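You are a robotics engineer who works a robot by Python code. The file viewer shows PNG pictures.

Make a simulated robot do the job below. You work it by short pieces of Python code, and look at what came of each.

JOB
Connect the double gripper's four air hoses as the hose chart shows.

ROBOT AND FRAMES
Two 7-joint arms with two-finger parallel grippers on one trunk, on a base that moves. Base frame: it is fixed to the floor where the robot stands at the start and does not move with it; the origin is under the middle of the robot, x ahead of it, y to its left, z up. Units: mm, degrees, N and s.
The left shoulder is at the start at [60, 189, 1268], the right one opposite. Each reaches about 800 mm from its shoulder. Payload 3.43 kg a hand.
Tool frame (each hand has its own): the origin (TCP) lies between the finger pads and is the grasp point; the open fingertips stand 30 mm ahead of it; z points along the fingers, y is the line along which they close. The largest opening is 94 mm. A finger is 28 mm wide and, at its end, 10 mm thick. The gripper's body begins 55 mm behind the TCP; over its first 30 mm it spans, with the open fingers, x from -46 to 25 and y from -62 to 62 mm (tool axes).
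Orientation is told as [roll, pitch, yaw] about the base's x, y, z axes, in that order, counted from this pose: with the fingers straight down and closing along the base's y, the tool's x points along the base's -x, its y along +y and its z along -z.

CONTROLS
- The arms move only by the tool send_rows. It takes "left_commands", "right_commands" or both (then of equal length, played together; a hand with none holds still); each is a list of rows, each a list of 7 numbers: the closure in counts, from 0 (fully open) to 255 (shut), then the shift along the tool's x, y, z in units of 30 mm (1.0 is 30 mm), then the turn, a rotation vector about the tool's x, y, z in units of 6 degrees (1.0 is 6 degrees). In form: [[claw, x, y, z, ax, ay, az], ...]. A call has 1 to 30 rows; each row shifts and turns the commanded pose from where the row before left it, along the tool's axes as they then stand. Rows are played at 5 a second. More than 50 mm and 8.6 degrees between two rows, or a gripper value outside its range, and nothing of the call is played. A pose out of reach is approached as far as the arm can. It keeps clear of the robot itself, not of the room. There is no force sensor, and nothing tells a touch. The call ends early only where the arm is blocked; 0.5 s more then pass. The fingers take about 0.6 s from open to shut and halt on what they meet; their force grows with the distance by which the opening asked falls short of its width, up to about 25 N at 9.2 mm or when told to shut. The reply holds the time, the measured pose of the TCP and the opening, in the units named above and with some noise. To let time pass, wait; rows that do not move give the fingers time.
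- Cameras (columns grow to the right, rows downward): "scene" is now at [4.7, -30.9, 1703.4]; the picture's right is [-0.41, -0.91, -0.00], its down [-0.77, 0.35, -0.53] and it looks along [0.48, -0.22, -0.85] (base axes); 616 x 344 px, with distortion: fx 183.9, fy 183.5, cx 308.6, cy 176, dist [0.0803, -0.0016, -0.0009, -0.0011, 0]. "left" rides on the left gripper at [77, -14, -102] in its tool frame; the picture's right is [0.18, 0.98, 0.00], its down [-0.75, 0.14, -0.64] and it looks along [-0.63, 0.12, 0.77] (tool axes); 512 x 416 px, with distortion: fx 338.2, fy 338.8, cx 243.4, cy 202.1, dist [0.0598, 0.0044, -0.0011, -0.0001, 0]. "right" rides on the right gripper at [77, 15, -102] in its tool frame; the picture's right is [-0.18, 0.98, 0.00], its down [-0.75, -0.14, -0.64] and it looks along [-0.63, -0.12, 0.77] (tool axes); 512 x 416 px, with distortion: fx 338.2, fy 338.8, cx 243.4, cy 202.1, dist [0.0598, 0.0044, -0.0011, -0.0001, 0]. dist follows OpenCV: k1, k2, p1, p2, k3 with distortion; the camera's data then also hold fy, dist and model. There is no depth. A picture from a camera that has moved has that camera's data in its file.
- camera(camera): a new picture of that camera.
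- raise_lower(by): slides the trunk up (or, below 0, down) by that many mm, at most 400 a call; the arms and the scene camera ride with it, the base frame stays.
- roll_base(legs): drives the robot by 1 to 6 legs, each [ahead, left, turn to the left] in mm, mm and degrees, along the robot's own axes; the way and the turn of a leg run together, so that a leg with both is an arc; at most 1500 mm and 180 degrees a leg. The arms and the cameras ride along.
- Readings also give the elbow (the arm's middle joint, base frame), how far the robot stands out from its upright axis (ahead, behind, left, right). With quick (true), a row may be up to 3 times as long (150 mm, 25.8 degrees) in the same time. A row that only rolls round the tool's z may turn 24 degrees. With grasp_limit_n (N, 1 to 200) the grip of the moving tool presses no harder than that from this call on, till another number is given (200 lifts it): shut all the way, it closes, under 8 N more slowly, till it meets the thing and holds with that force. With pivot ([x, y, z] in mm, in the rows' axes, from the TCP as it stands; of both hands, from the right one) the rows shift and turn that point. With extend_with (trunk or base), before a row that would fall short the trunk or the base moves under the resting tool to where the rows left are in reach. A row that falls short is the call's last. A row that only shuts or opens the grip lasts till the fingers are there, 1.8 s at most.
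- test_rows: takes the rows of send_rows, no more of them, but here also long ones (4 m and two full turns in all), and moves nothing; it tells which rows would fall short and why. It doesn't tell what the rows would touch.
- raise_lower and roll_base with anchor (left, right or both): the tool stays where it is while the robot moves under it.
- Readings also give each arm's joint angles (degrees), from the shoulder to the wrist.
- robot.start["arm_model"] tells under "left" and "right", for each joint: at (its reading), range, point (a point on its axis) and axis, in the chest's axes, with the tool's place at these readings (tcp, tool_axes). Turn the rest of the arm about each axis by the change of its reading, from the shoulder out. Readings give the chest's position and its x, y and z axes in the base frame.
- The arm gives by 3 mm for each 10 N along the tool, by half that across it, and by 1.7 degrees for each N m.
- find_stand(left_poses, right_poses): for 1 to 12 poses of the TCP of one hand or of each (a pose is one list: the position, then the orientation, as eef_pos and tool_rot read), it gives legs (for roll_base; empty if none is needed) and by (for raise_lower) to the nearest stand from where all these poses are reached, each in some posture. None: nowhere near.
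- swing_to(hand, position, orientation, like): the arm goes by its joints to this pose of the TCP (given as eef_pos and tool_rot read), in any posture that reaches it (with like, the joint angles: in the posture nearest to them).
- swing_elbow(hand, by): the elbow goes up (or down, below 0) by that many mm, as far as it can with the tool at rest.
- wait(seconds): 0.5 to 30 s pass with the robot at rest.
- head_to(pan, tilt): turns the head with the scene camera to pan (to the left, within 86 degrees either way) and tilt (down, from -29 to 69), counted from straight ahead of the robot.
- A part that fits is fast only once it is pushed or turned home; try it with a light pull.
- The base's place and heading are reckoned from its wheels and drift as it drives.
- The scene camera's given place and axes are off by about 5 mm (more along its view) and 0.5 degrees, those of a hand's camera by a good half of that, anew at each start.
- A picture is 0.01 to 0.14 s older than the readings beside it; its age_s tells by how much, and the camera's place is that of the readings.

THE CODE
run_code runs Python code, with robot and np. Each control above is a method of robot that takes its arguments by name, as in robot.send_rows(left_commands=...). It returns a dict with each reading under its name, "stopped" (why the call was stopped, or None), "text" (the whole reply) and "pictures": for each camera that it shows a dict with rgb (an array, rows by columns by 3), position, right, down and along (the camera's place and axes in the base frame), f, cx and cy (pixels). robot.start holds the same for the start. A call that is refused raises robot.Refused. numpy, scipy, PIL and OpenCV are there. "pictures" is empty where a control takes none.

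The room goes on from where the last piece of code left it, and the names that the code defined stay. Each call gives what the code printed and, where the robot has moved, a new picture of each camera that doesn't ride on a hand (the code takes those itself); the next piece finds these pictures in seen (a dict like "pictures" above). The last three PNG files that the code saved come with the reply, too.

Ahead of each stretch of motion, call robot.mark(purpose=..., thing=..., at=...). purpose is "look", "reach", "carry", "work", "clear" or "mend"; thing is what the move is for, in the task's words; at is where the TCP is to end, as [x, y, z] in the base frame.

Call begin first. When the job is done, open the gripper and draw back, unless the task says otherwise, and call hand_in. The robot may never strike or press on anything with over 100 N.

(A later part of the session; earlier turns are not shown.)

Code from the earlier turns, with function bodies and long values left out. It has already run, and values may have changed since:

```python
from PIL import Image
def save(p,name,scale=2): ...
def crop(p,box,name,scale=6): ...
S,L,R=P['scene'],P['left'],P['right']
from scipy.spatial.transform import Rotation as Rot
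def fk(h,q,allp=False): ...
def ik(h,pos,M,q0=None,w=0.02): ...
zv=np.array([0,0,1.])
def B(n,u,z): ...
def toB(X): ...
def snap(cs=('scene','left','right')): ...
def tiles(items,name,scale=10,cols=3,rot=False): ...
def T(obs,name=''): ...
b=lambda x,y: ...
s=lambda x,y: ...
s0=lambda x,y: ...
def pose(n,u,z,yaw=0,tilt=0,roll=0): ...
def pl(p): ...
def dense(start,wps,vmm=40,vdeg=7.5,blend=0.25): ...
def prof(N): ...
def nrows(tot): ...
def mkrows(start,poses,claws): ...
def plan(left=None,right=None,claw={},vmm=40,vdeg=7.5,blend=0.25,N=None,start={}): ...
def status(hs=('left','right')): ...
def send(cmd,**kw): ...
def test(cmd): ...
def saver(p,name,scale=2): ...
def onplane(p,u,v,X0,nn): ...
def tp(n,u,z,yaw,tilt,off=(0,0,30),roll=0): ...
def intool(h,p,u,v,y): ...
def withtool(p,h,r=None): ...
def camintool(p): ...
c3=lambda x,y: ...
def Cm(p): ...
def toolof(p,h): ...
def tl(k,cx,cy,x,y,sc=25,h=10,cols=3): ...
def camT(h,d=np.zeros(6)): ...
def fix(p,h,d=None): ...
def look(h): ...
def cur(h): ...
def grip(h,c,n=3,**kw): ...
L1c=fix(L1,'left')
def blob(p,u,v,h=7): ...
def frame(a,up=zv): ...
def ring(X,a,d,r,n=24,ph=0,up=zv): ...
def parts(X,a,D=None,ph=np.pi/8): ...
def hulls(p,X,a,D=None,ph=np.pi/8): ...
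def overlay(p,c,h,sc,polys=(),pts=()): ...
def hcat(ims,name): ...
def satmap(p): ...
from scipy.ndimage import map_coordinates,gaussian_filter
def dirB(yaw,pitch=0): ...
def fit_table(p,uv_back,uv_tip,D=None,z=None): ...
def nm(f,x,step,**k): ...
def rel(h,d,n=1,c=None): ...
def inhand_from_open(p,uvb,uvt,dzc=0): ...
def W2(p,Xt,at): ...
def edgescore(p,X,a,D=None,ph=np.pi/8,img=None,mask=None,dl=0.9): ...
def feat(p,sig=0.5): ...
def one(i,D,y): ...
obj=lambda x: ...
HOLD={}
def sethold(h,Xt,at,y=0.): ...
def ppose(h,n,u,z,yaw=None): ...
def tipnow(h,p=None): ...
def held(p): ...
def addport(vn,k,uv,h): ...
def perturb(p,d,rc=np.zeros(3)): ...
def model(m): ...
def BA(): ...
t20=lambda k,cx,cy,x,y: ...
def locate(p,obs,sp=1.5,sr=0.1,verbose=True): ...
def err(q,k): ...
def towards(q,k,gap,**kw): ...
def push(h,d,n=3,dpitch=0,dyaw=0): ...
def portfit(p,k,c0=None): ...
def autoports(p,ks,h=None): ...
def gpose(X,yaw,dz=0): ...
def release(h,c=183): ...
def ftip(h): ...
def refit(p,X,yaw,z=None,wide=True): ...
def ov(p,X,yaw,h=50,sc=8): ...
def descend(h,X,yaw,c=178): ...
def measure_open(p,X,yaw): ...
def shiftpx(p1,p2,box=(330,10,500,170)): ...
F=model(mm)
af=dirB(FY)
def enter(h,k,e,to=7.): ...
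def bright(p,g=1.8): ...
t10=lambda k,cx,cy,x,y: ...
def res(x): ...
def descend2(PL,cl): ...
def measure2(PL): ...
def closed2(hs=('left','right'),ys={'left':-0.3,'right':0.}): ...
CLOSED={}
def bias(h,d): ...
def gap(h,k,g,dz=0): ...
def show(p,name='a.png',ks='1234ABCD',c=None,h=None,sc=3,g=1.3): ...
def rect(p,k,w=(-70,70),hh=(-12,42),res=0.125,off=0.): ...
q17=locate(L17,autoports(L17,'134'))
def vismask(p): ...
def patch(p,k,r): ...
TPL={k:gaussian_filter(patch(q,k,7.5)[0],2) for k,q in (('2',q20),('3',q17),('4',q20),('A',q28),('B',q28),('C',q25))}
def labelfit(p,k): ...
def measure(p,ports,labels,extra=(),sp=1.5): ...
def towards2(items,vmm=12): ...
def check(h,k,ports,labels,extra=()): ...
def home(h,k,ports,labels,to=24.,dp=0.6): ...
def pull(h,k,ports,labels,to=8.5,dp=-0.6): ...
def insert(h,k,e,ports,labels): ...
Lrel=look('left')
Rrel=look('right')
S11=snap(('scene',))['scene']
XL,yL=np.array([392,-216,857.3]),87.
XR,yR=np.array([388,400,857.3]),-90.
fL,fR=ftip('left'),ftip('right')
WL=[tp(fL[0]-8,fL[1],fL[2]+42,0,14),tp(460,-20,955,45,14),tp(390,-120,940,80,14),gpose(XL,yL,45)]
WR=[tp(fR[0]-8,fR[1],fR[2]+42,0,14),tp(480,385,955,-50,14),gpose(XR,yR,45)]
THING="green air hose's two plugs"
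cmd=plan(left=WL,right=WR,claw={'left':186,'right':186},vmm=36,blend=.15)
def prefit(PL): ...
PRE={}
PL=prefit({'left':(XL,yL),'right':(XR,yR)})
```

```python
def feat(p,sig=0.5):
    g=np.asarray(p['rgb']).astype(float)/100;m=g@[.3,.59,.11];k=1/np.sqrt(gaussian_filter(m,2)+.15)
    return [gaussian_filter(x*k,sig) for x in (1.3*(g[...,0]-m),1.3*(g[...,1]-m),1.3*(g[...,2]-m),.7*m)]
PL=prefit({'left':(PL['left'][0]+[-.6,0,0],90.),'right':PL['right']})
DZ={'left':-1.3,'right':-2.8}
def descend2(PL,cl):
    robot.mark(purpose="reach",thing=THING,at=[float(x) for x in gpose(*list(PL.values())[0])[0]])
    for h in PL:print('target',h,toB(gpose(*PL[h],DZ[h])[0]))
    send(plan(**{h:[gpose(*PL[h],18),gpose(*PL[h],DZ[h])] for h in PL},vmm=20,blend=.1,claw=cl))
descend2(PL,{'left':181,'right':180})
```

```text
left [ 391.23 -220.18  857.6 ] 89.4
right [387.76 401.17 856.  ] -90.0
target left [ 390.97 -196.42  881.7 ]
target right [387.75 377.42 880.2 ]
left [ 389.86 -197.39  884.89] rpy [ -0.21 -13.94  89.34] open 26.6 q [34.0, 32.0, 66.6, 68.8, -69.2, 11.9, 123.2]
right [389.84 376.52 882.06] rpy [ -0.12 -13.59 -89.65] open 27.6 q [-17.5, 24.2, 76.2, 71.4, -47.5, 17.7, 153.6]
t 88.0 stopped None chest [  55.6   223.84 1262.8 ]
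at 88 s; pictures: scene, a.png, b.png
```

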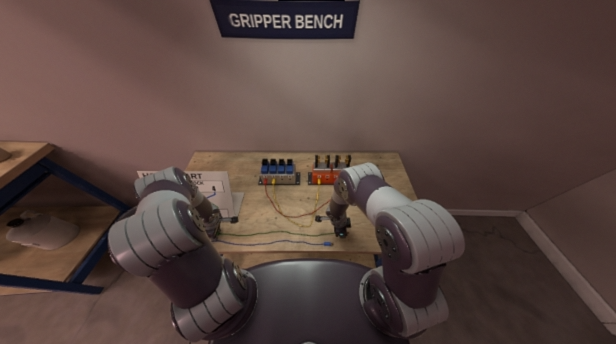

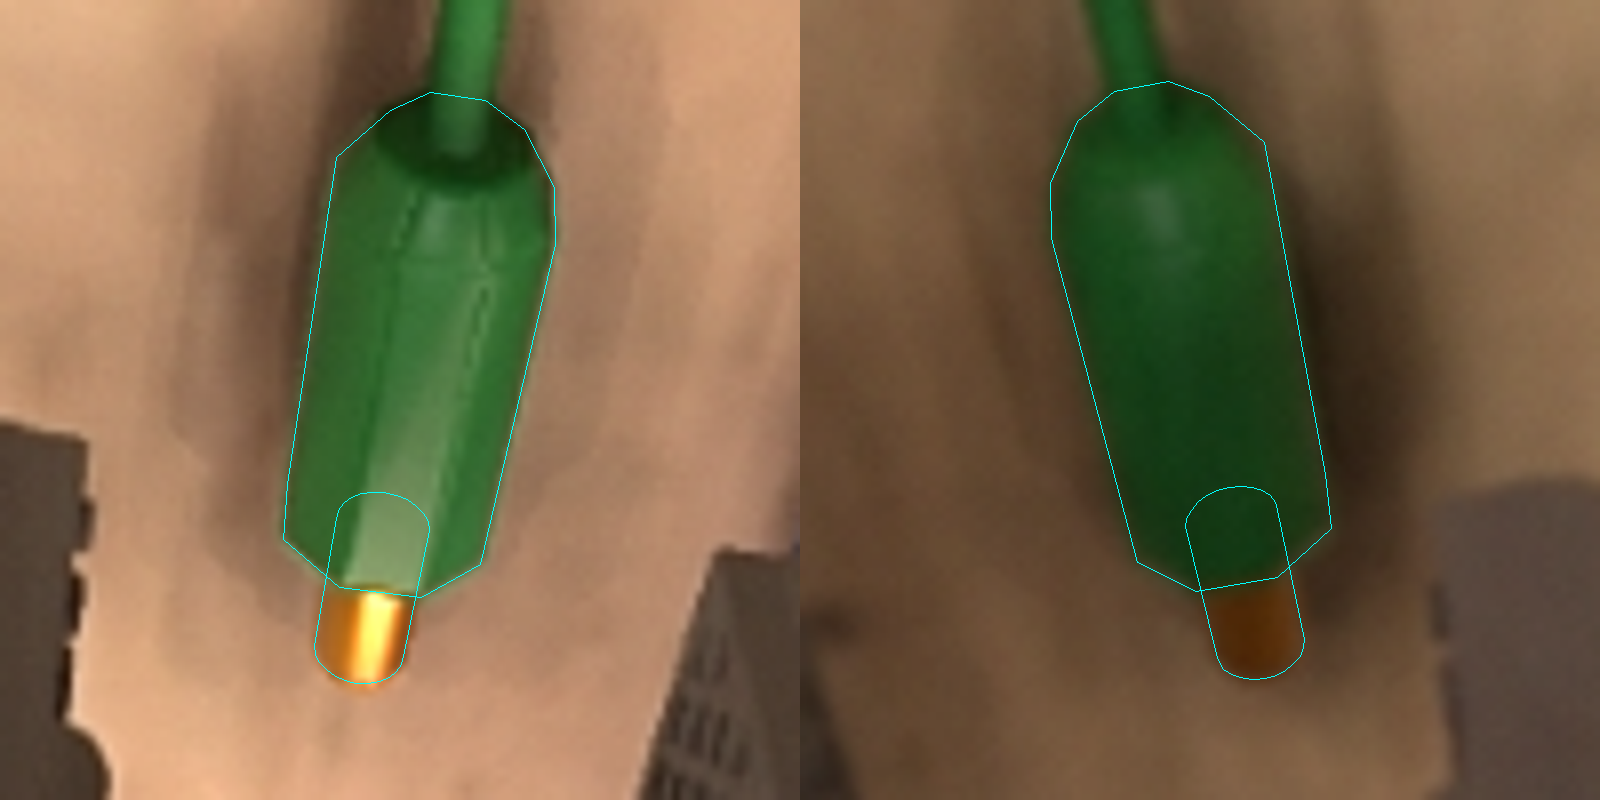

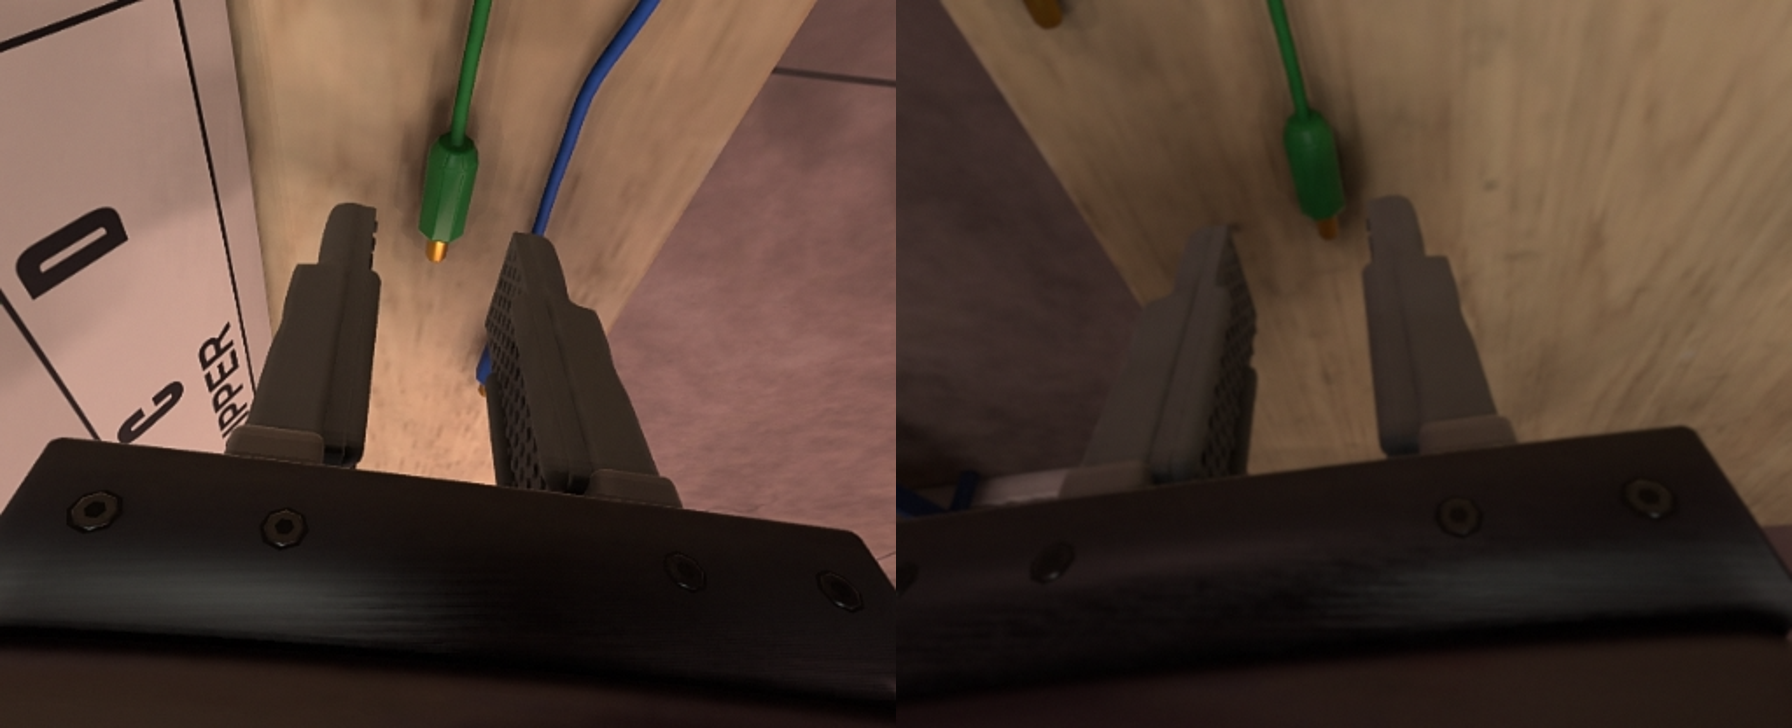

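```python
measure2(PL)
```

```text
corner z 852.2 plug [ 391.1  -219.27  859.  ] 89.9 tool [-15.01  -0.88  30.4 ] [-97.05   1.03  24.09]
corner z 849.41 plug [389.28 401.26 856.21] -90.2 tool [-17.97  -0.65  30.94] [-97.2   -0.83  23.5 ]
at 88 s; pictures: a.png, b.png
```

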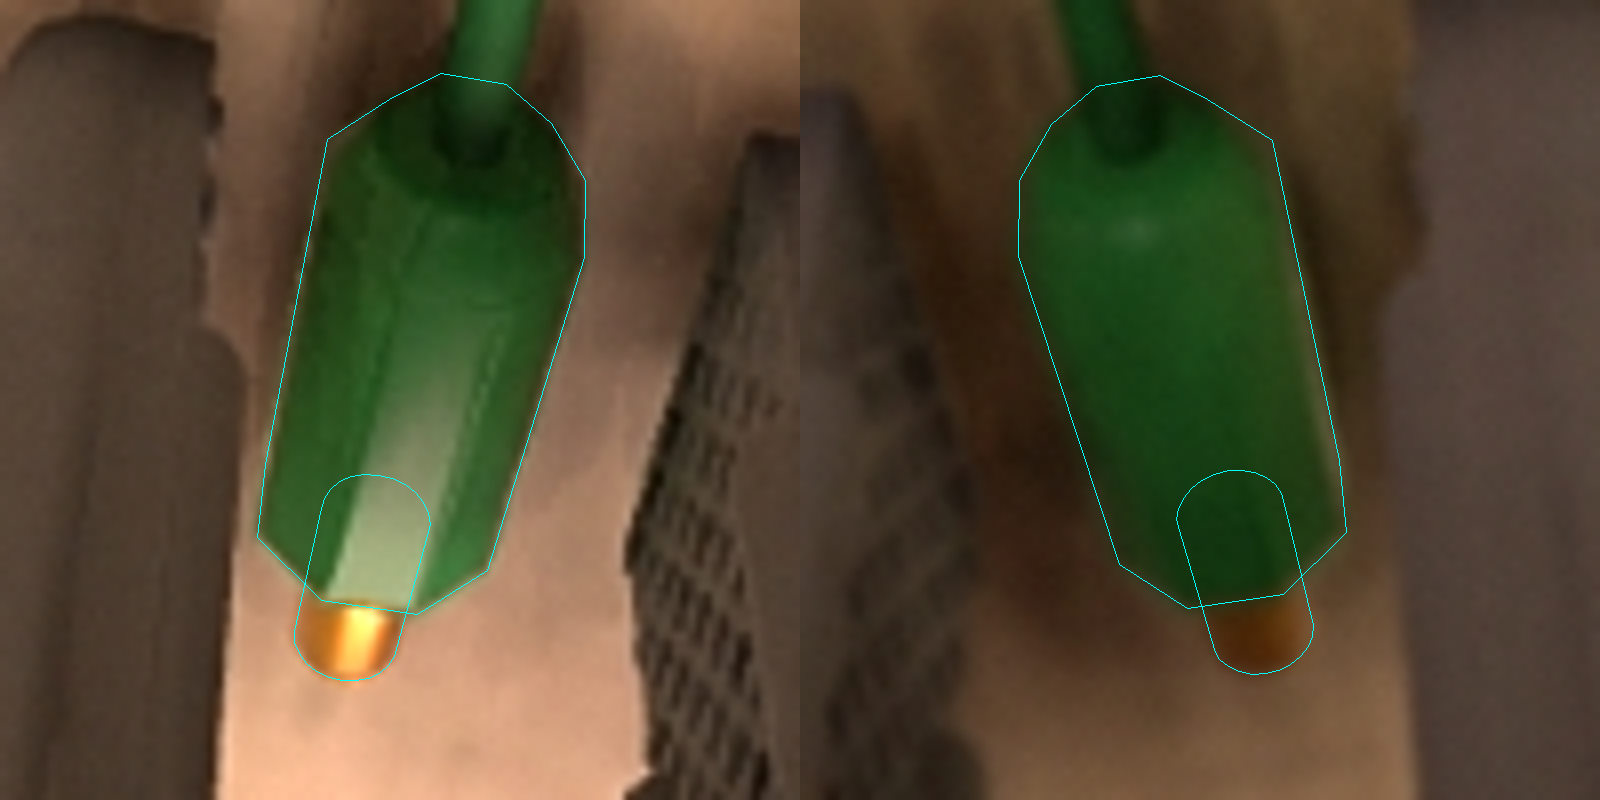

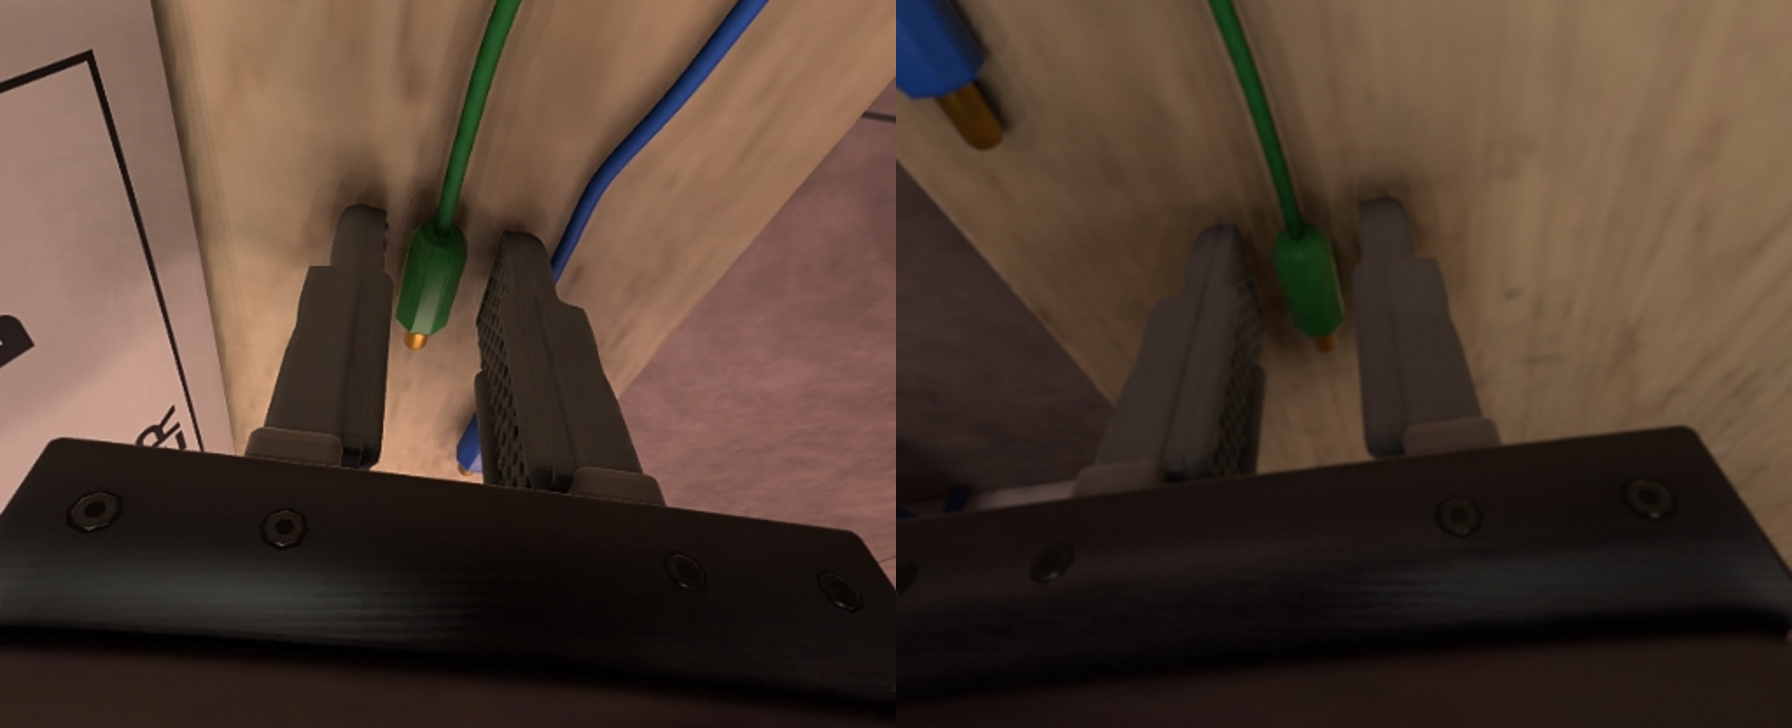

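```python
send({'left_commands':rel('left',-dirB(89.5)*2.2+zv*0.8,1)})
measure2(PL)
send({'left_commands':[[255,0,0,0,0,0,0]],'right_commands':[[255,0,0,0,0,0,0]]})
closed2()
```

```text
left [ 389.16 -193.75  885.08] rpy [ -0.26 -13.89  89.33] open 26.6 q [33.8, 31.6, 67.0, 68.7, -69.2, 11.9, 123.4]
t 88.6 stopped None chest [  55.6   223.84 1262.7 ]
corner z 852.4 plug [ 390.77 -216.35  859.2 ] 90.1 tool [-15.75  -1.2   30.56] [-97.07   1.5   23.99]
corner z 849.39 plug [389.27 401.34 856.19] -90.1 tool [-18.06  -0.66  30.96] [-97.2   -0.76  23.48]
left [ 388.85 -195.71  883.49] rpy [ -0.1  -13.69  89.74] open 12.8 q [33.8, 31.8, 66.8, 68.9, -68.8, 12.0, 123.5]
right [388.36 374.44 882.83] rpy [ -0.03 -13.53 -89.63] open 12.6 q [-17.6, 24.1, 76.4, 71.3, -47.5, 17.7, 153.8]
t 89.2 stopped None chest [  55.35  223.51 1262.7 ]
{'X': array([-15.75,  -0.3 ,  30.56]), 'a': array([-0.97,  0.  ,  0.24]), 'tip': array([-27.98,  -0.3 ,  33.58]), 'tilt': np.float64(13.883054215474813)}
left shift [2.01 4.22] [-0.06  0.95]
{'X': array([-18.06,   0.  ,  30.96]), 'a': array([-0.97, -0.  ,  0.23]), 'tip': array([-30.31,   0.  ,  33.91]), 'tilt': np.float64(13.578781792005529)}
right shift [3.37 0.53] [ 1.91 -0.07]
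at 89 s; pictures: scene, b.png, a.png
```

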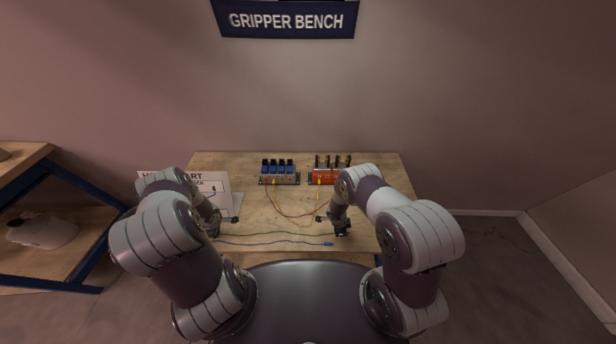

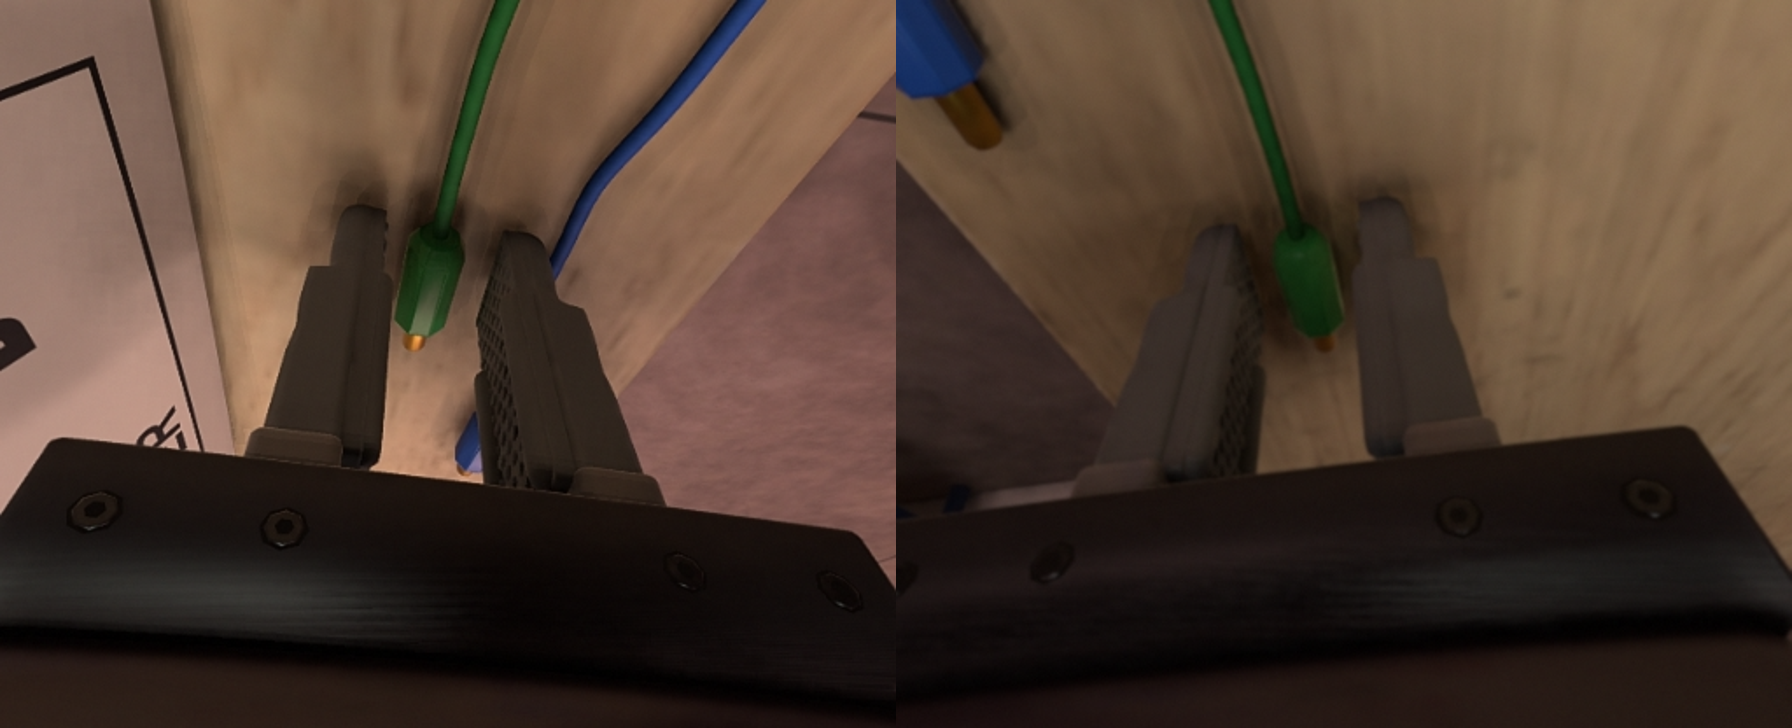

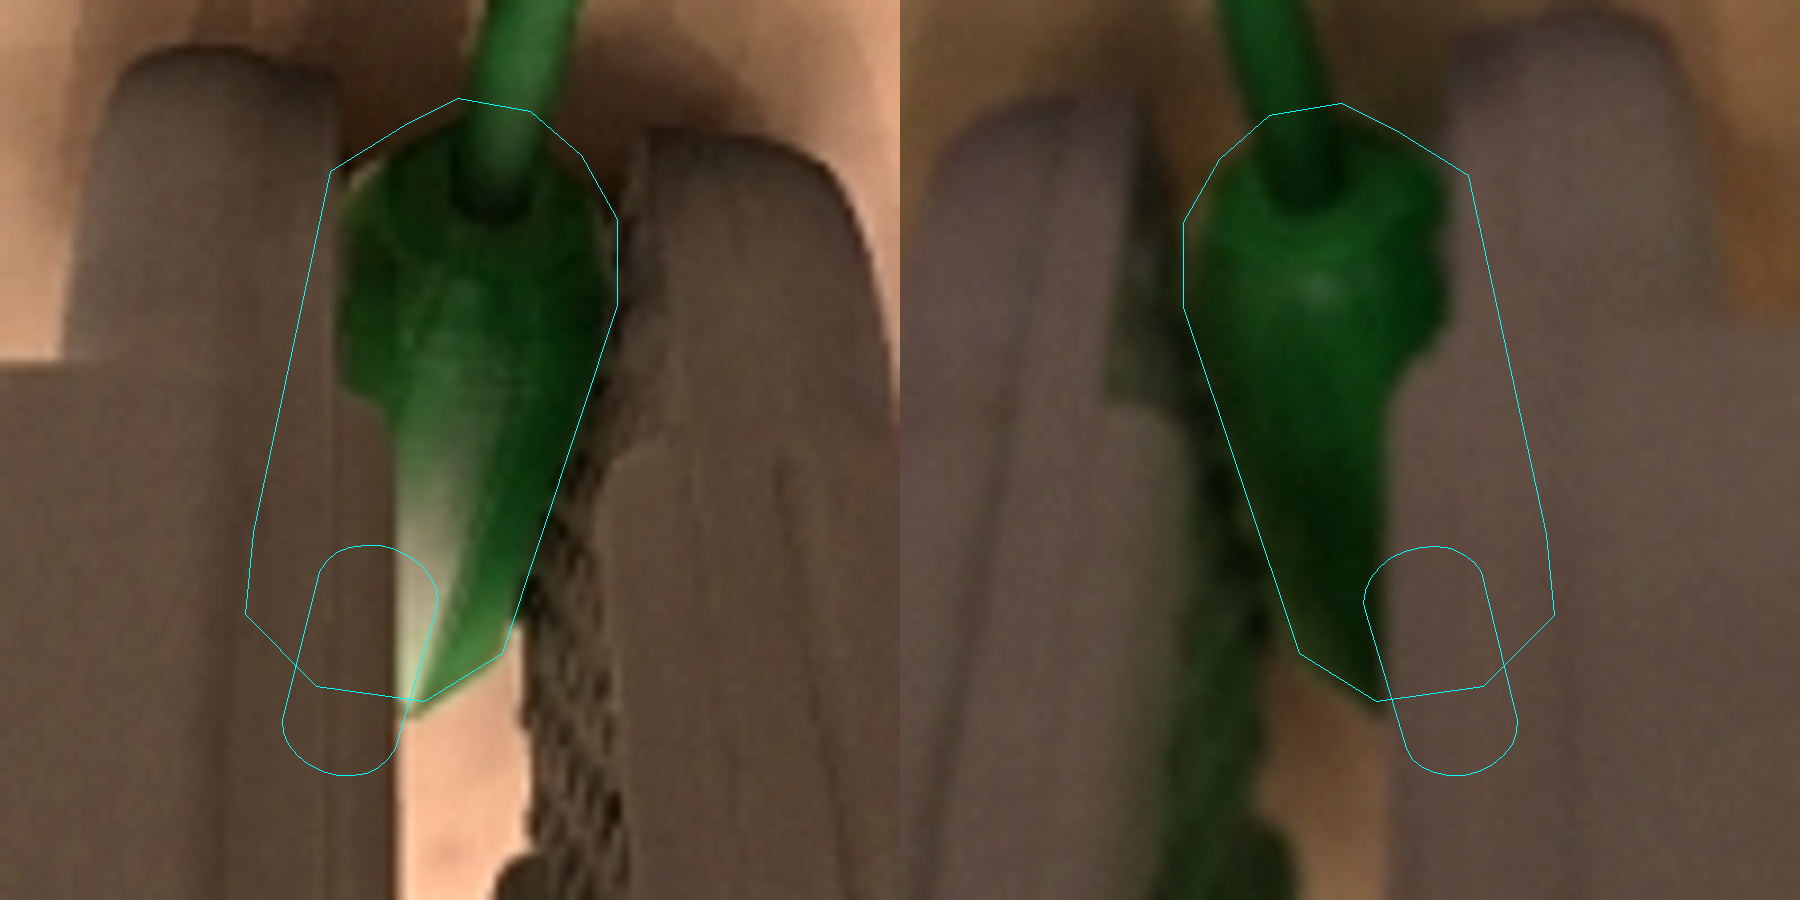

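```python
bias('left',HOLD['left']['a']*1.1+[0,0,-.3]);bias('right',HOLD['right']['a']*1.2)
hcat([overlay(bright(CLOSED[h],1.8),(250 if h=='left' else 235,165),50,9,hulls(CLOSED[h],*held(CLOSED[h]))) for h in ('left','right')],'a.png')
tL,tR=tipnow('left'),tipnow('right')
WL=[ppose('left',tL[0],tL[1]+15,tL[2]+45,88),ppose('left',410,-70,950,66),ppose('left',550,60,945,20),gap('left','3',22,3)]
WR=[ppose('right',tR[0]+3,tR[1]-3,tR[2]+45,-86),ppose('right',430,420,950,-62),ppose('right',555,415,945,-20),gap('right','D',22,3)]
robot.mark(purpose="carry",thing="green air hose to valve port 3 and gripper port D",at=[float(x) for x in gap('left','3',5)[0]])
cmd=plan(left=WL,right=WR,vmm=32);test(cmd)
def replay(h,rows):
    p,M=cur(h);o=[]
    for r_ in rows:
        p=p+M@np.array(r_[1:4])*30;M=M@Rot.from_rotvec(np.radians(np.array(r_[4:])*6)).as_matrix();o.append(p+M@(HOLD[h]['X']-30*HOLD[h]['a']))
    return np.array(o)
print(np.linalg.norm(replay('left',cmd['left_commands'])-replay('right',cmd['right_commands']),axis=1), tR[1]-tL[1]-85)
```

```text
18 rows: every row is in reach
[554.61 542.35 522.07 496.94 471.89 446.77 423.81 405.47 390.99 376.94
 363.   349.16 336.62 330.02 329.78 331.61 333.04 333.71] 559.9098517392995
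at 89 s; pictures: scene, a.png
```

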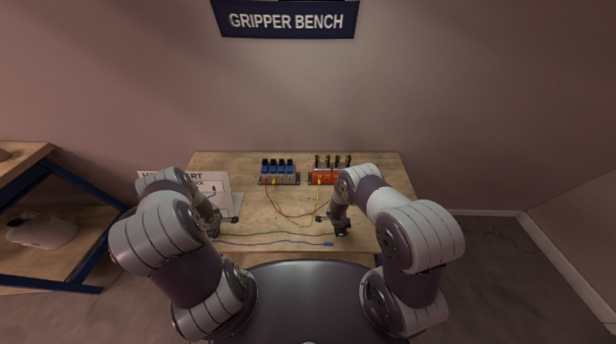

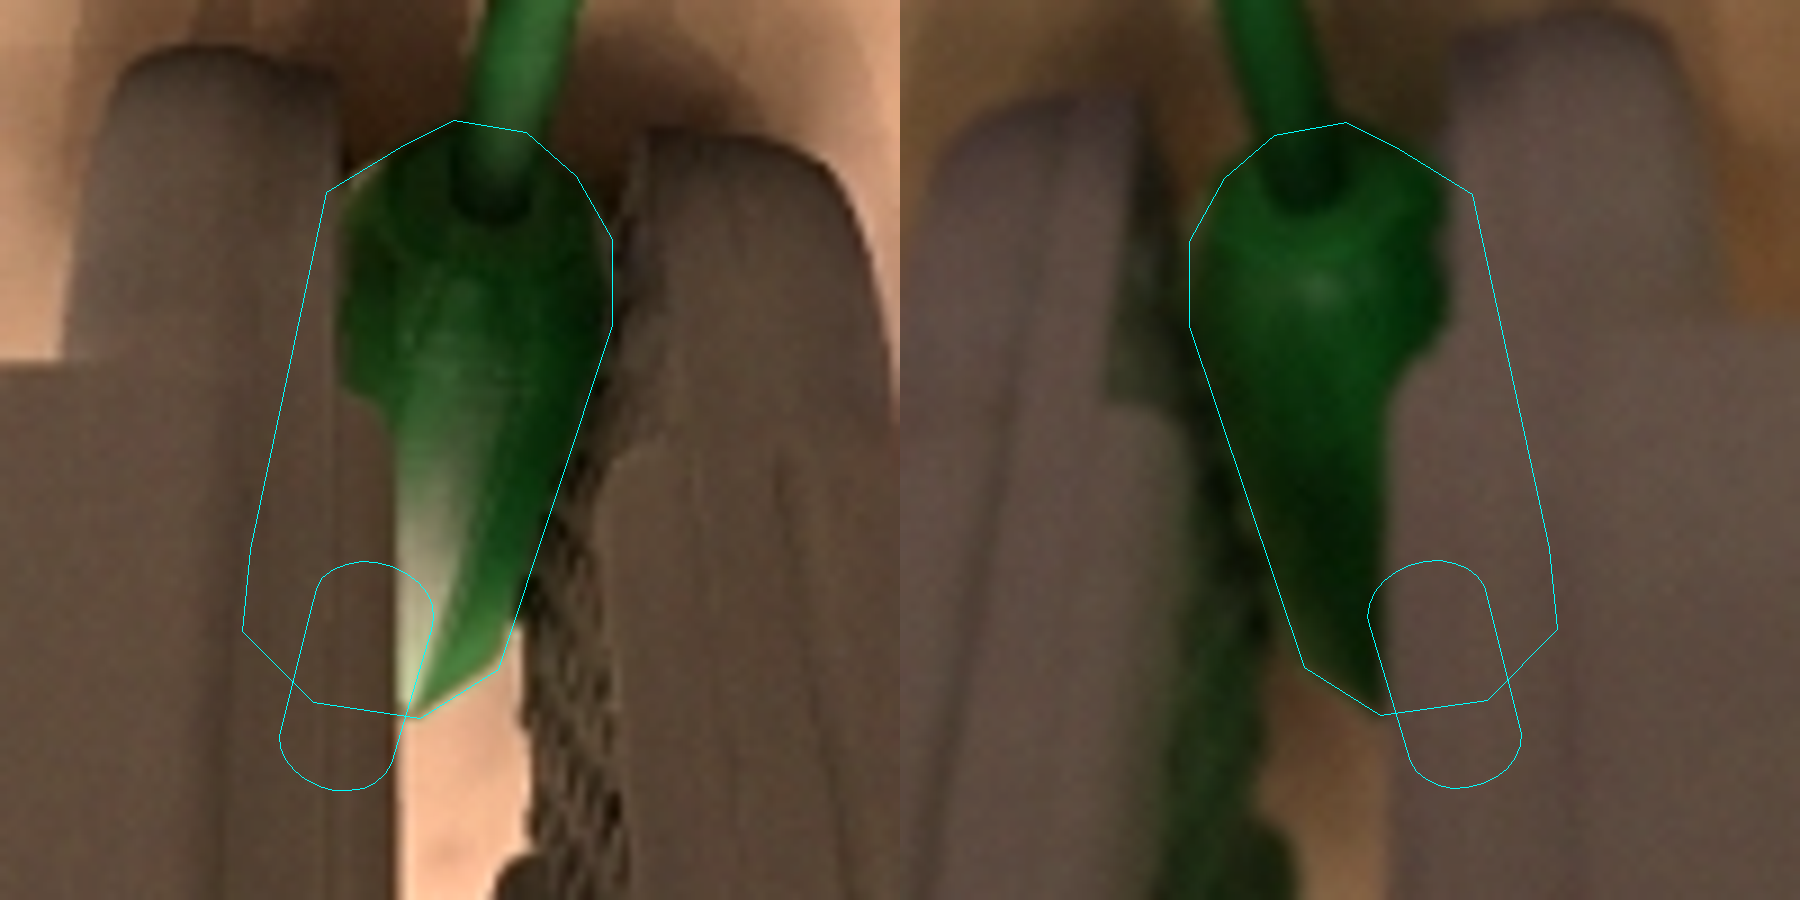

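```python
send(cmd)
```

```text
left [611.26  82.85 930.39] rpy [  0.47 -14.02  -0.7 ] open 12.8 q [-5.9, 72.4, -10.5, 94.8, -9.3, 9.5, 14.1]
right [608.57 415.76 927.  ] rpy [ -0.44 -13.51  -0.6 ] open 12.6 q [-0.1, 72.5, -10.6, 95.3, -3.1, 9.1, 3.7]
t 93.8 stopped None chest [  57.87  226.48 1270.2 ]
at 94 s; pictures: scene
```

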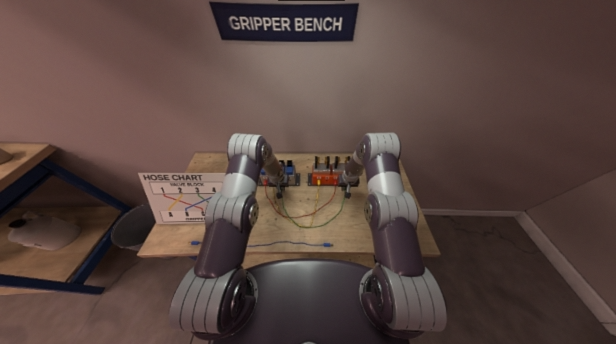

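```python
qL,eL=check('left','3','4','4');qR,eR=check('right','D','B','BC')
```

```text
port 4 [157.59 208.8 ] 1.073 64.1
  label 4 [148.22 248.94] 0.954 0.88
cam shift [-0.23  0.   -0.7 ] [-0.    0.02 -0.  ] res [-0.18  0.01  0.21 -0.05]
tip rel. port 3 [-24.64   3.27   3.77] yaw -0.14 pitch 0.12
  port B [426.4  194.93] 1.022 51.6
  label B [445.47 236.58] 0.971 0.61
  label C [349.47 247.47] 0.984 0.64
cam shift [1.68 0.16 0.05] [-0.05 -0.01 -0.03] res [-0.75  0.2   0.84  0.02  0.58 -0.31]
tip rel. port D [-20.82   2.93   1.12] yaw -0.29 pitch -0.04
at 94 s; pictures: l.png, r.png
```

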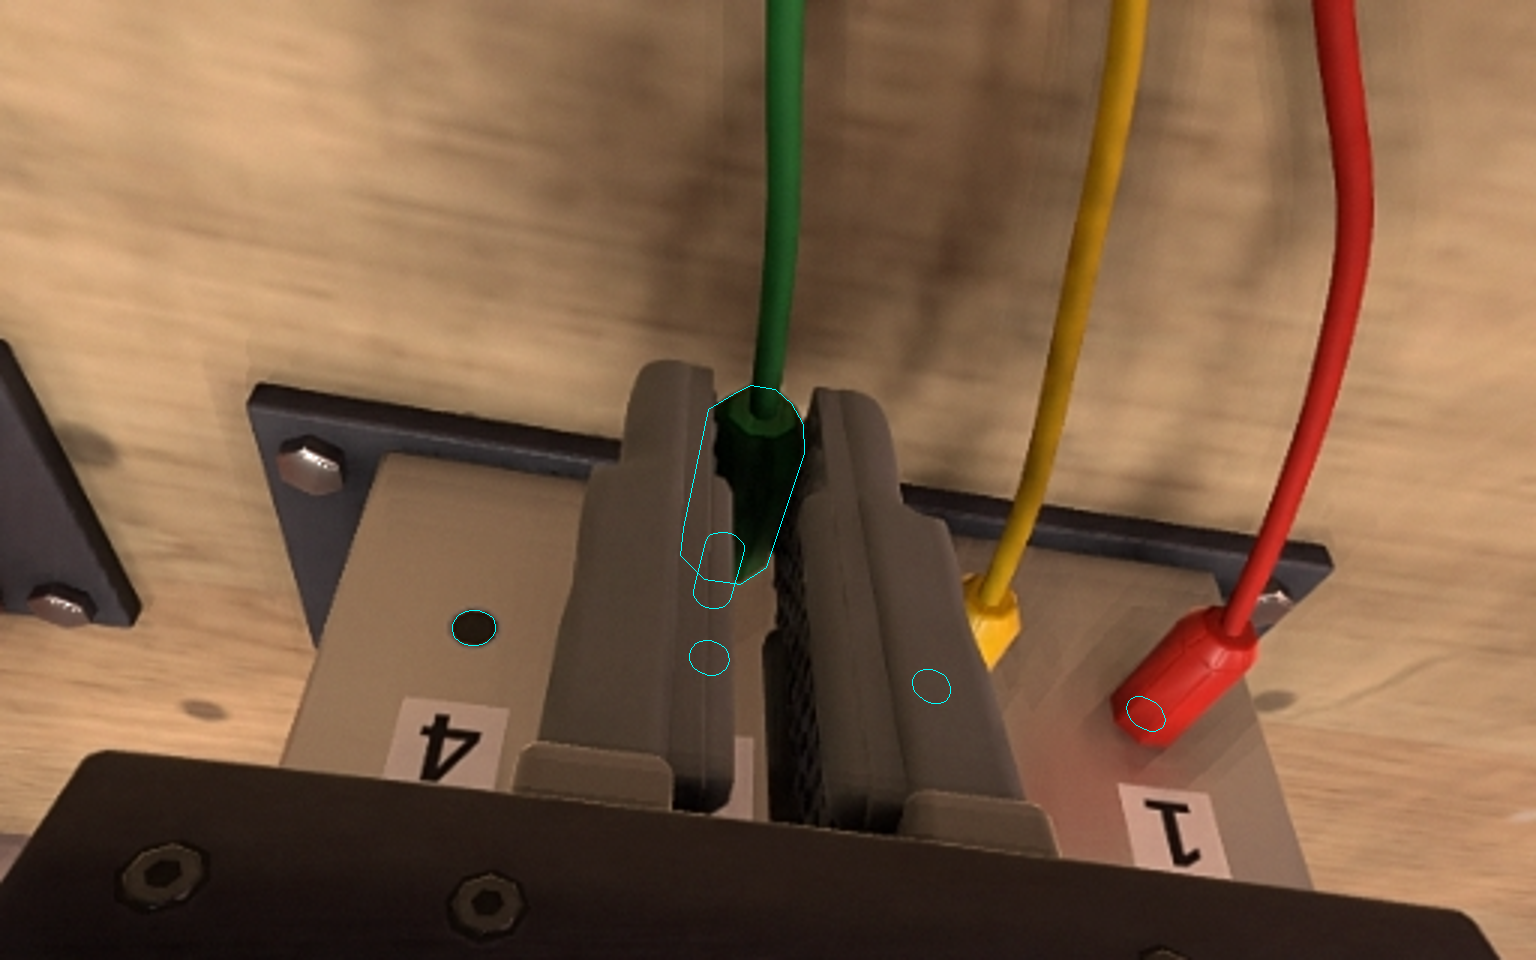

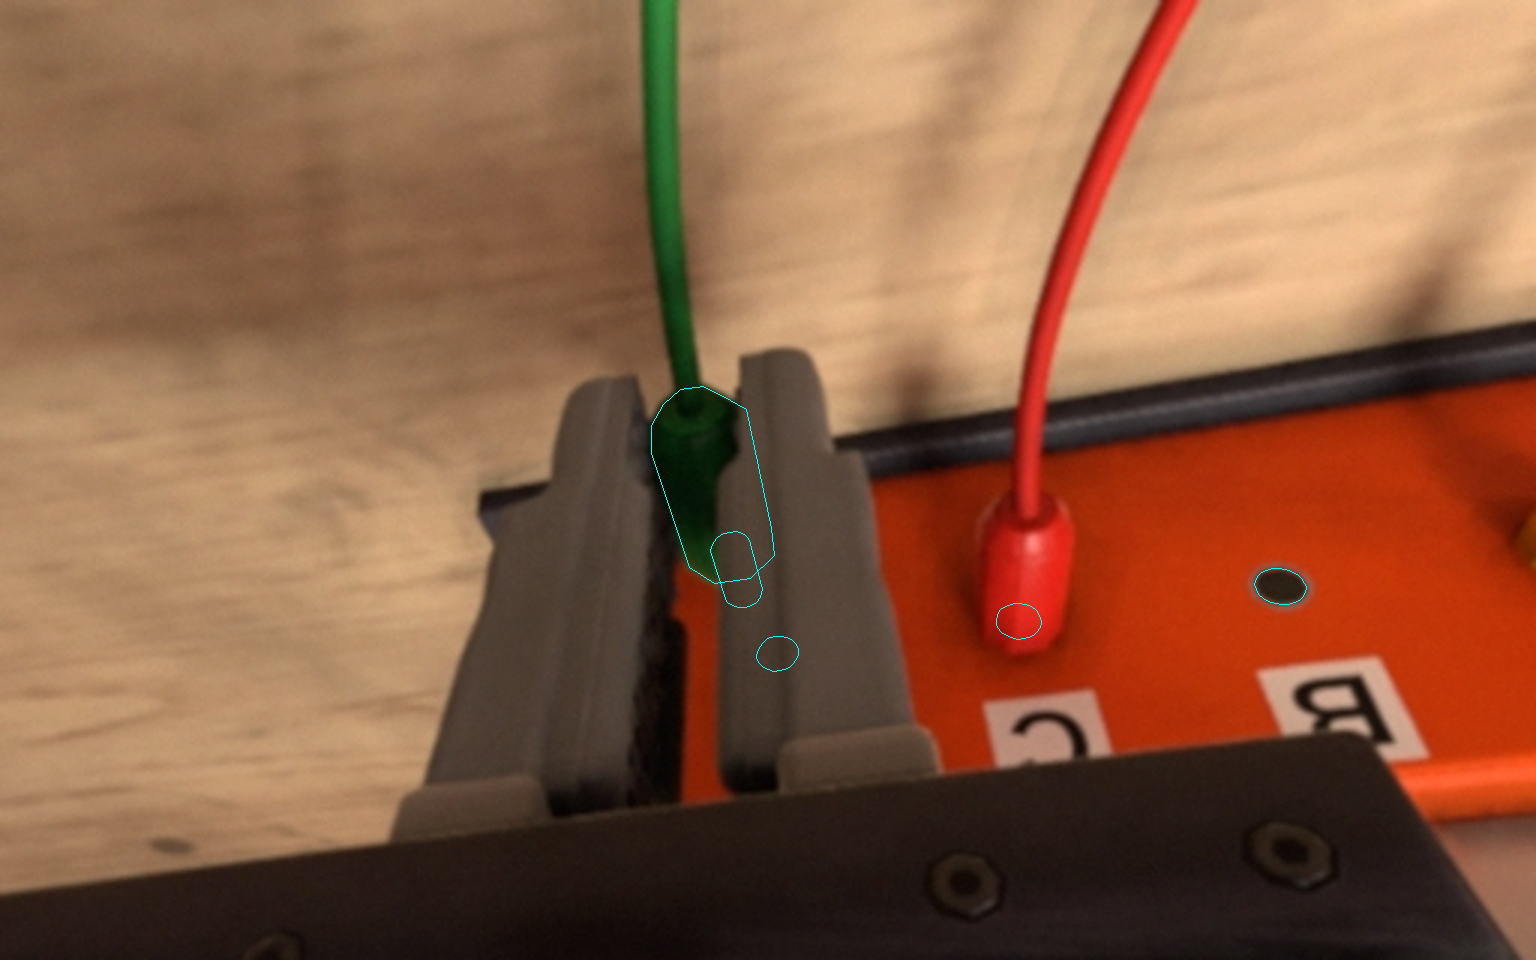

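```python
qrel=measure(Lrel,'3','3');TPL['1']=gaussian_filter(patch(qrel,'1',7.5)[0],2)
vm=vismask
def vismask(p):
    m=vm(p)
    if p.get('wide'): vv,uu=np.mgrid[:416,:512];m=uu>327+(vv-225)*0.3
    return m
c,v,fr=labelfit(dict(q17,wide=True),'1');Xl=onplane(q17,*c,F['1'],af);print('label 1 offset',toB(Xl-F['l1']),v,fr);F['l1']=Xl
qL,eL=check('left','3','4','14')
send(towards2([(qL,'3',5.5),(qR,'D',7)]))
```

```text
port 3 [ 51.31 161.78] 1.068 58.6
  label 3 [ 27.98 206.76] 0.995 0.99
cam shift [ 0.33 -0.74 -0.12] [0.   0.   0.01] res [-0.1  -0.05  0.14  0.06]
label 1 offset [ 0.   -0.12 -0.3 ] 0.9041014124368401 0.6352708148350522
  port 4 [157.58 208.8 ] 1.074 63.2
  label 1 [390.86 276.63] 0.959 0.94
  label 4 [148.26 248.95] 0.953 0.88
cam shift [-0.47 -0.   -0.62] [-0.04  0.03  0.03] res [-0.08  0.26  0.1  -0.25  0.01 -0.12]
tip rel. port 3 [-24.89   3.26   3.85] yaw -0.1 pitch 0.13
left [632.98  79.57 926.03] rpy [ -0.02 -13.82  -0.71] open 12.8 q [-5.0, 75.8, -11.7, 88.3, -3.5, 13.8, 7.5]
right [623.84 416.3  925.36] rpy [  0.12 -13.51  -0.27] open 12.6 q [0.1, 74.4, -11.4, 91.3, 0.7, 12.0, -0.6]
t 94.7 stopped None chest [  58.2   226.24 1270.2 ]
at 95 s; pictures: scene, l.png
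```

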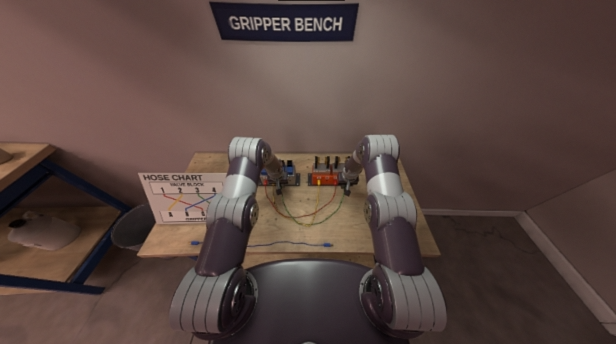

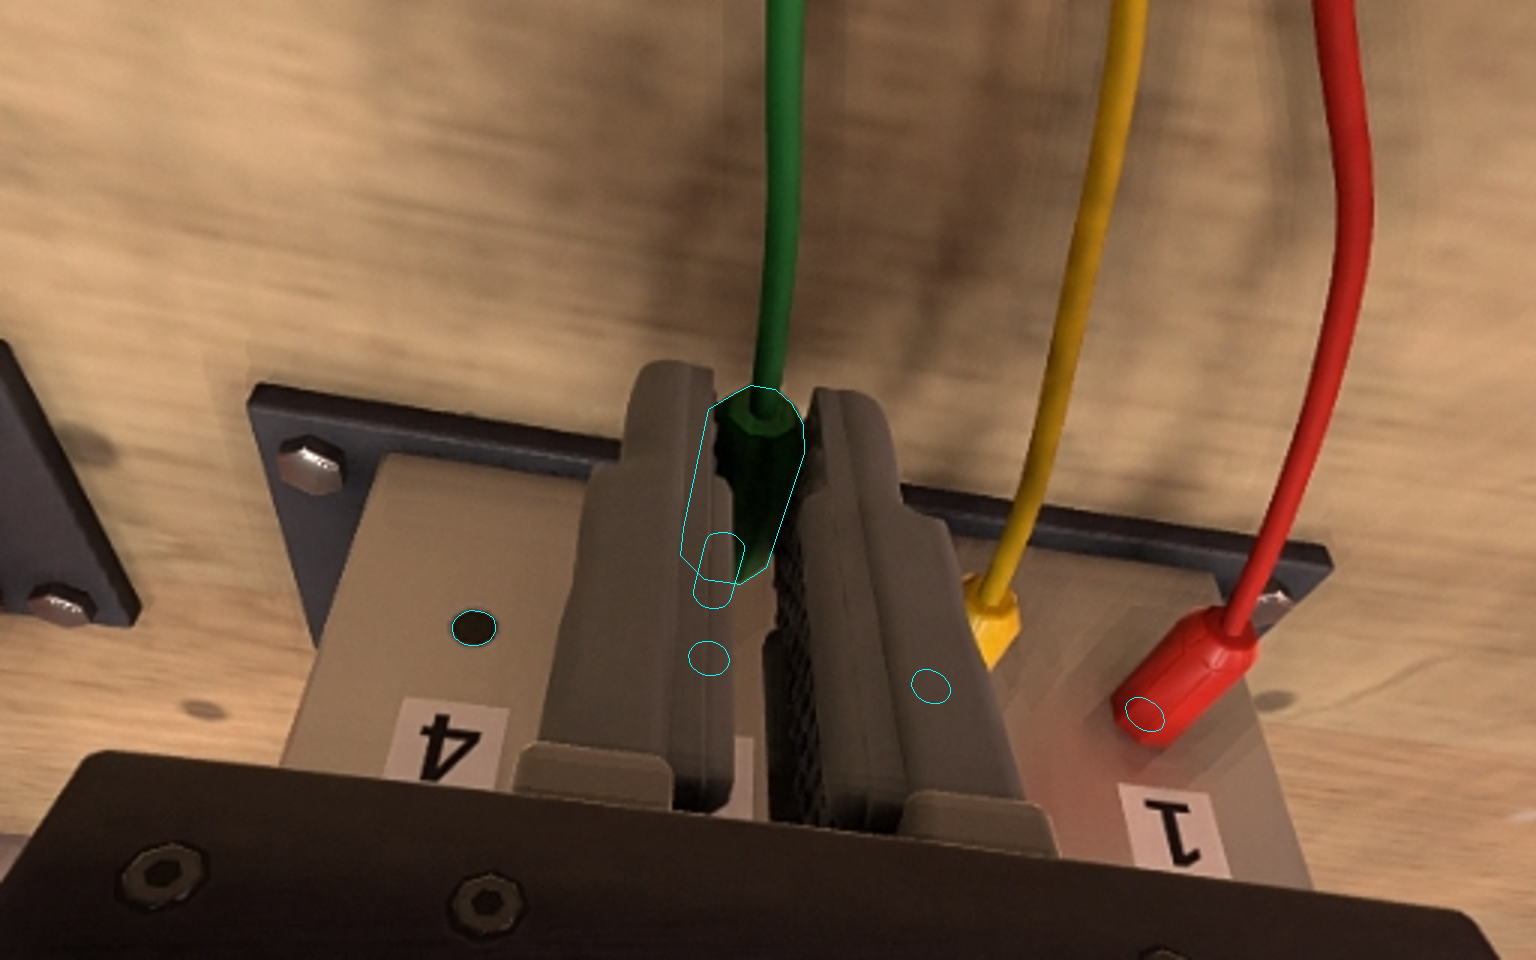

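```python
qL,eL=check('left','3','4','14');qR,eR=check('right','D','B','BC')
```

```text
port 4 [146.84 190.07] 1.073 59.7
  label 1 [408.71 268.27] 0.953 1.0
  label 4 [134.76 233.62] 0.884 1.0
cam shift [-0.51 -0.64 -0.72] [-0.11  0.04  0.11] res [-0.09  0.61  0.21 -0.57 -0.05 -0.21]
tip rel. port 3 [-3.31 -0.58 -0.72] yaw -0.15 pitch -0.05
  port B [429.05 179.92] 1.018 49.3
  label B [450.23 222.74] 0.968 1.0
  label C [347.85 235.3 ] 0.985 1.0
cam shift [ 0.52 -1.69  0.49] [-0.07 -0.    0.01] res [-1.14 -0.12  0.9   0.28  0.51 -0.13]
tip rel. port D [-6.71  0.88 -0.08] yaw 0.22 pitch -0.04
at 95 s; pictures: l.png, r.png
```

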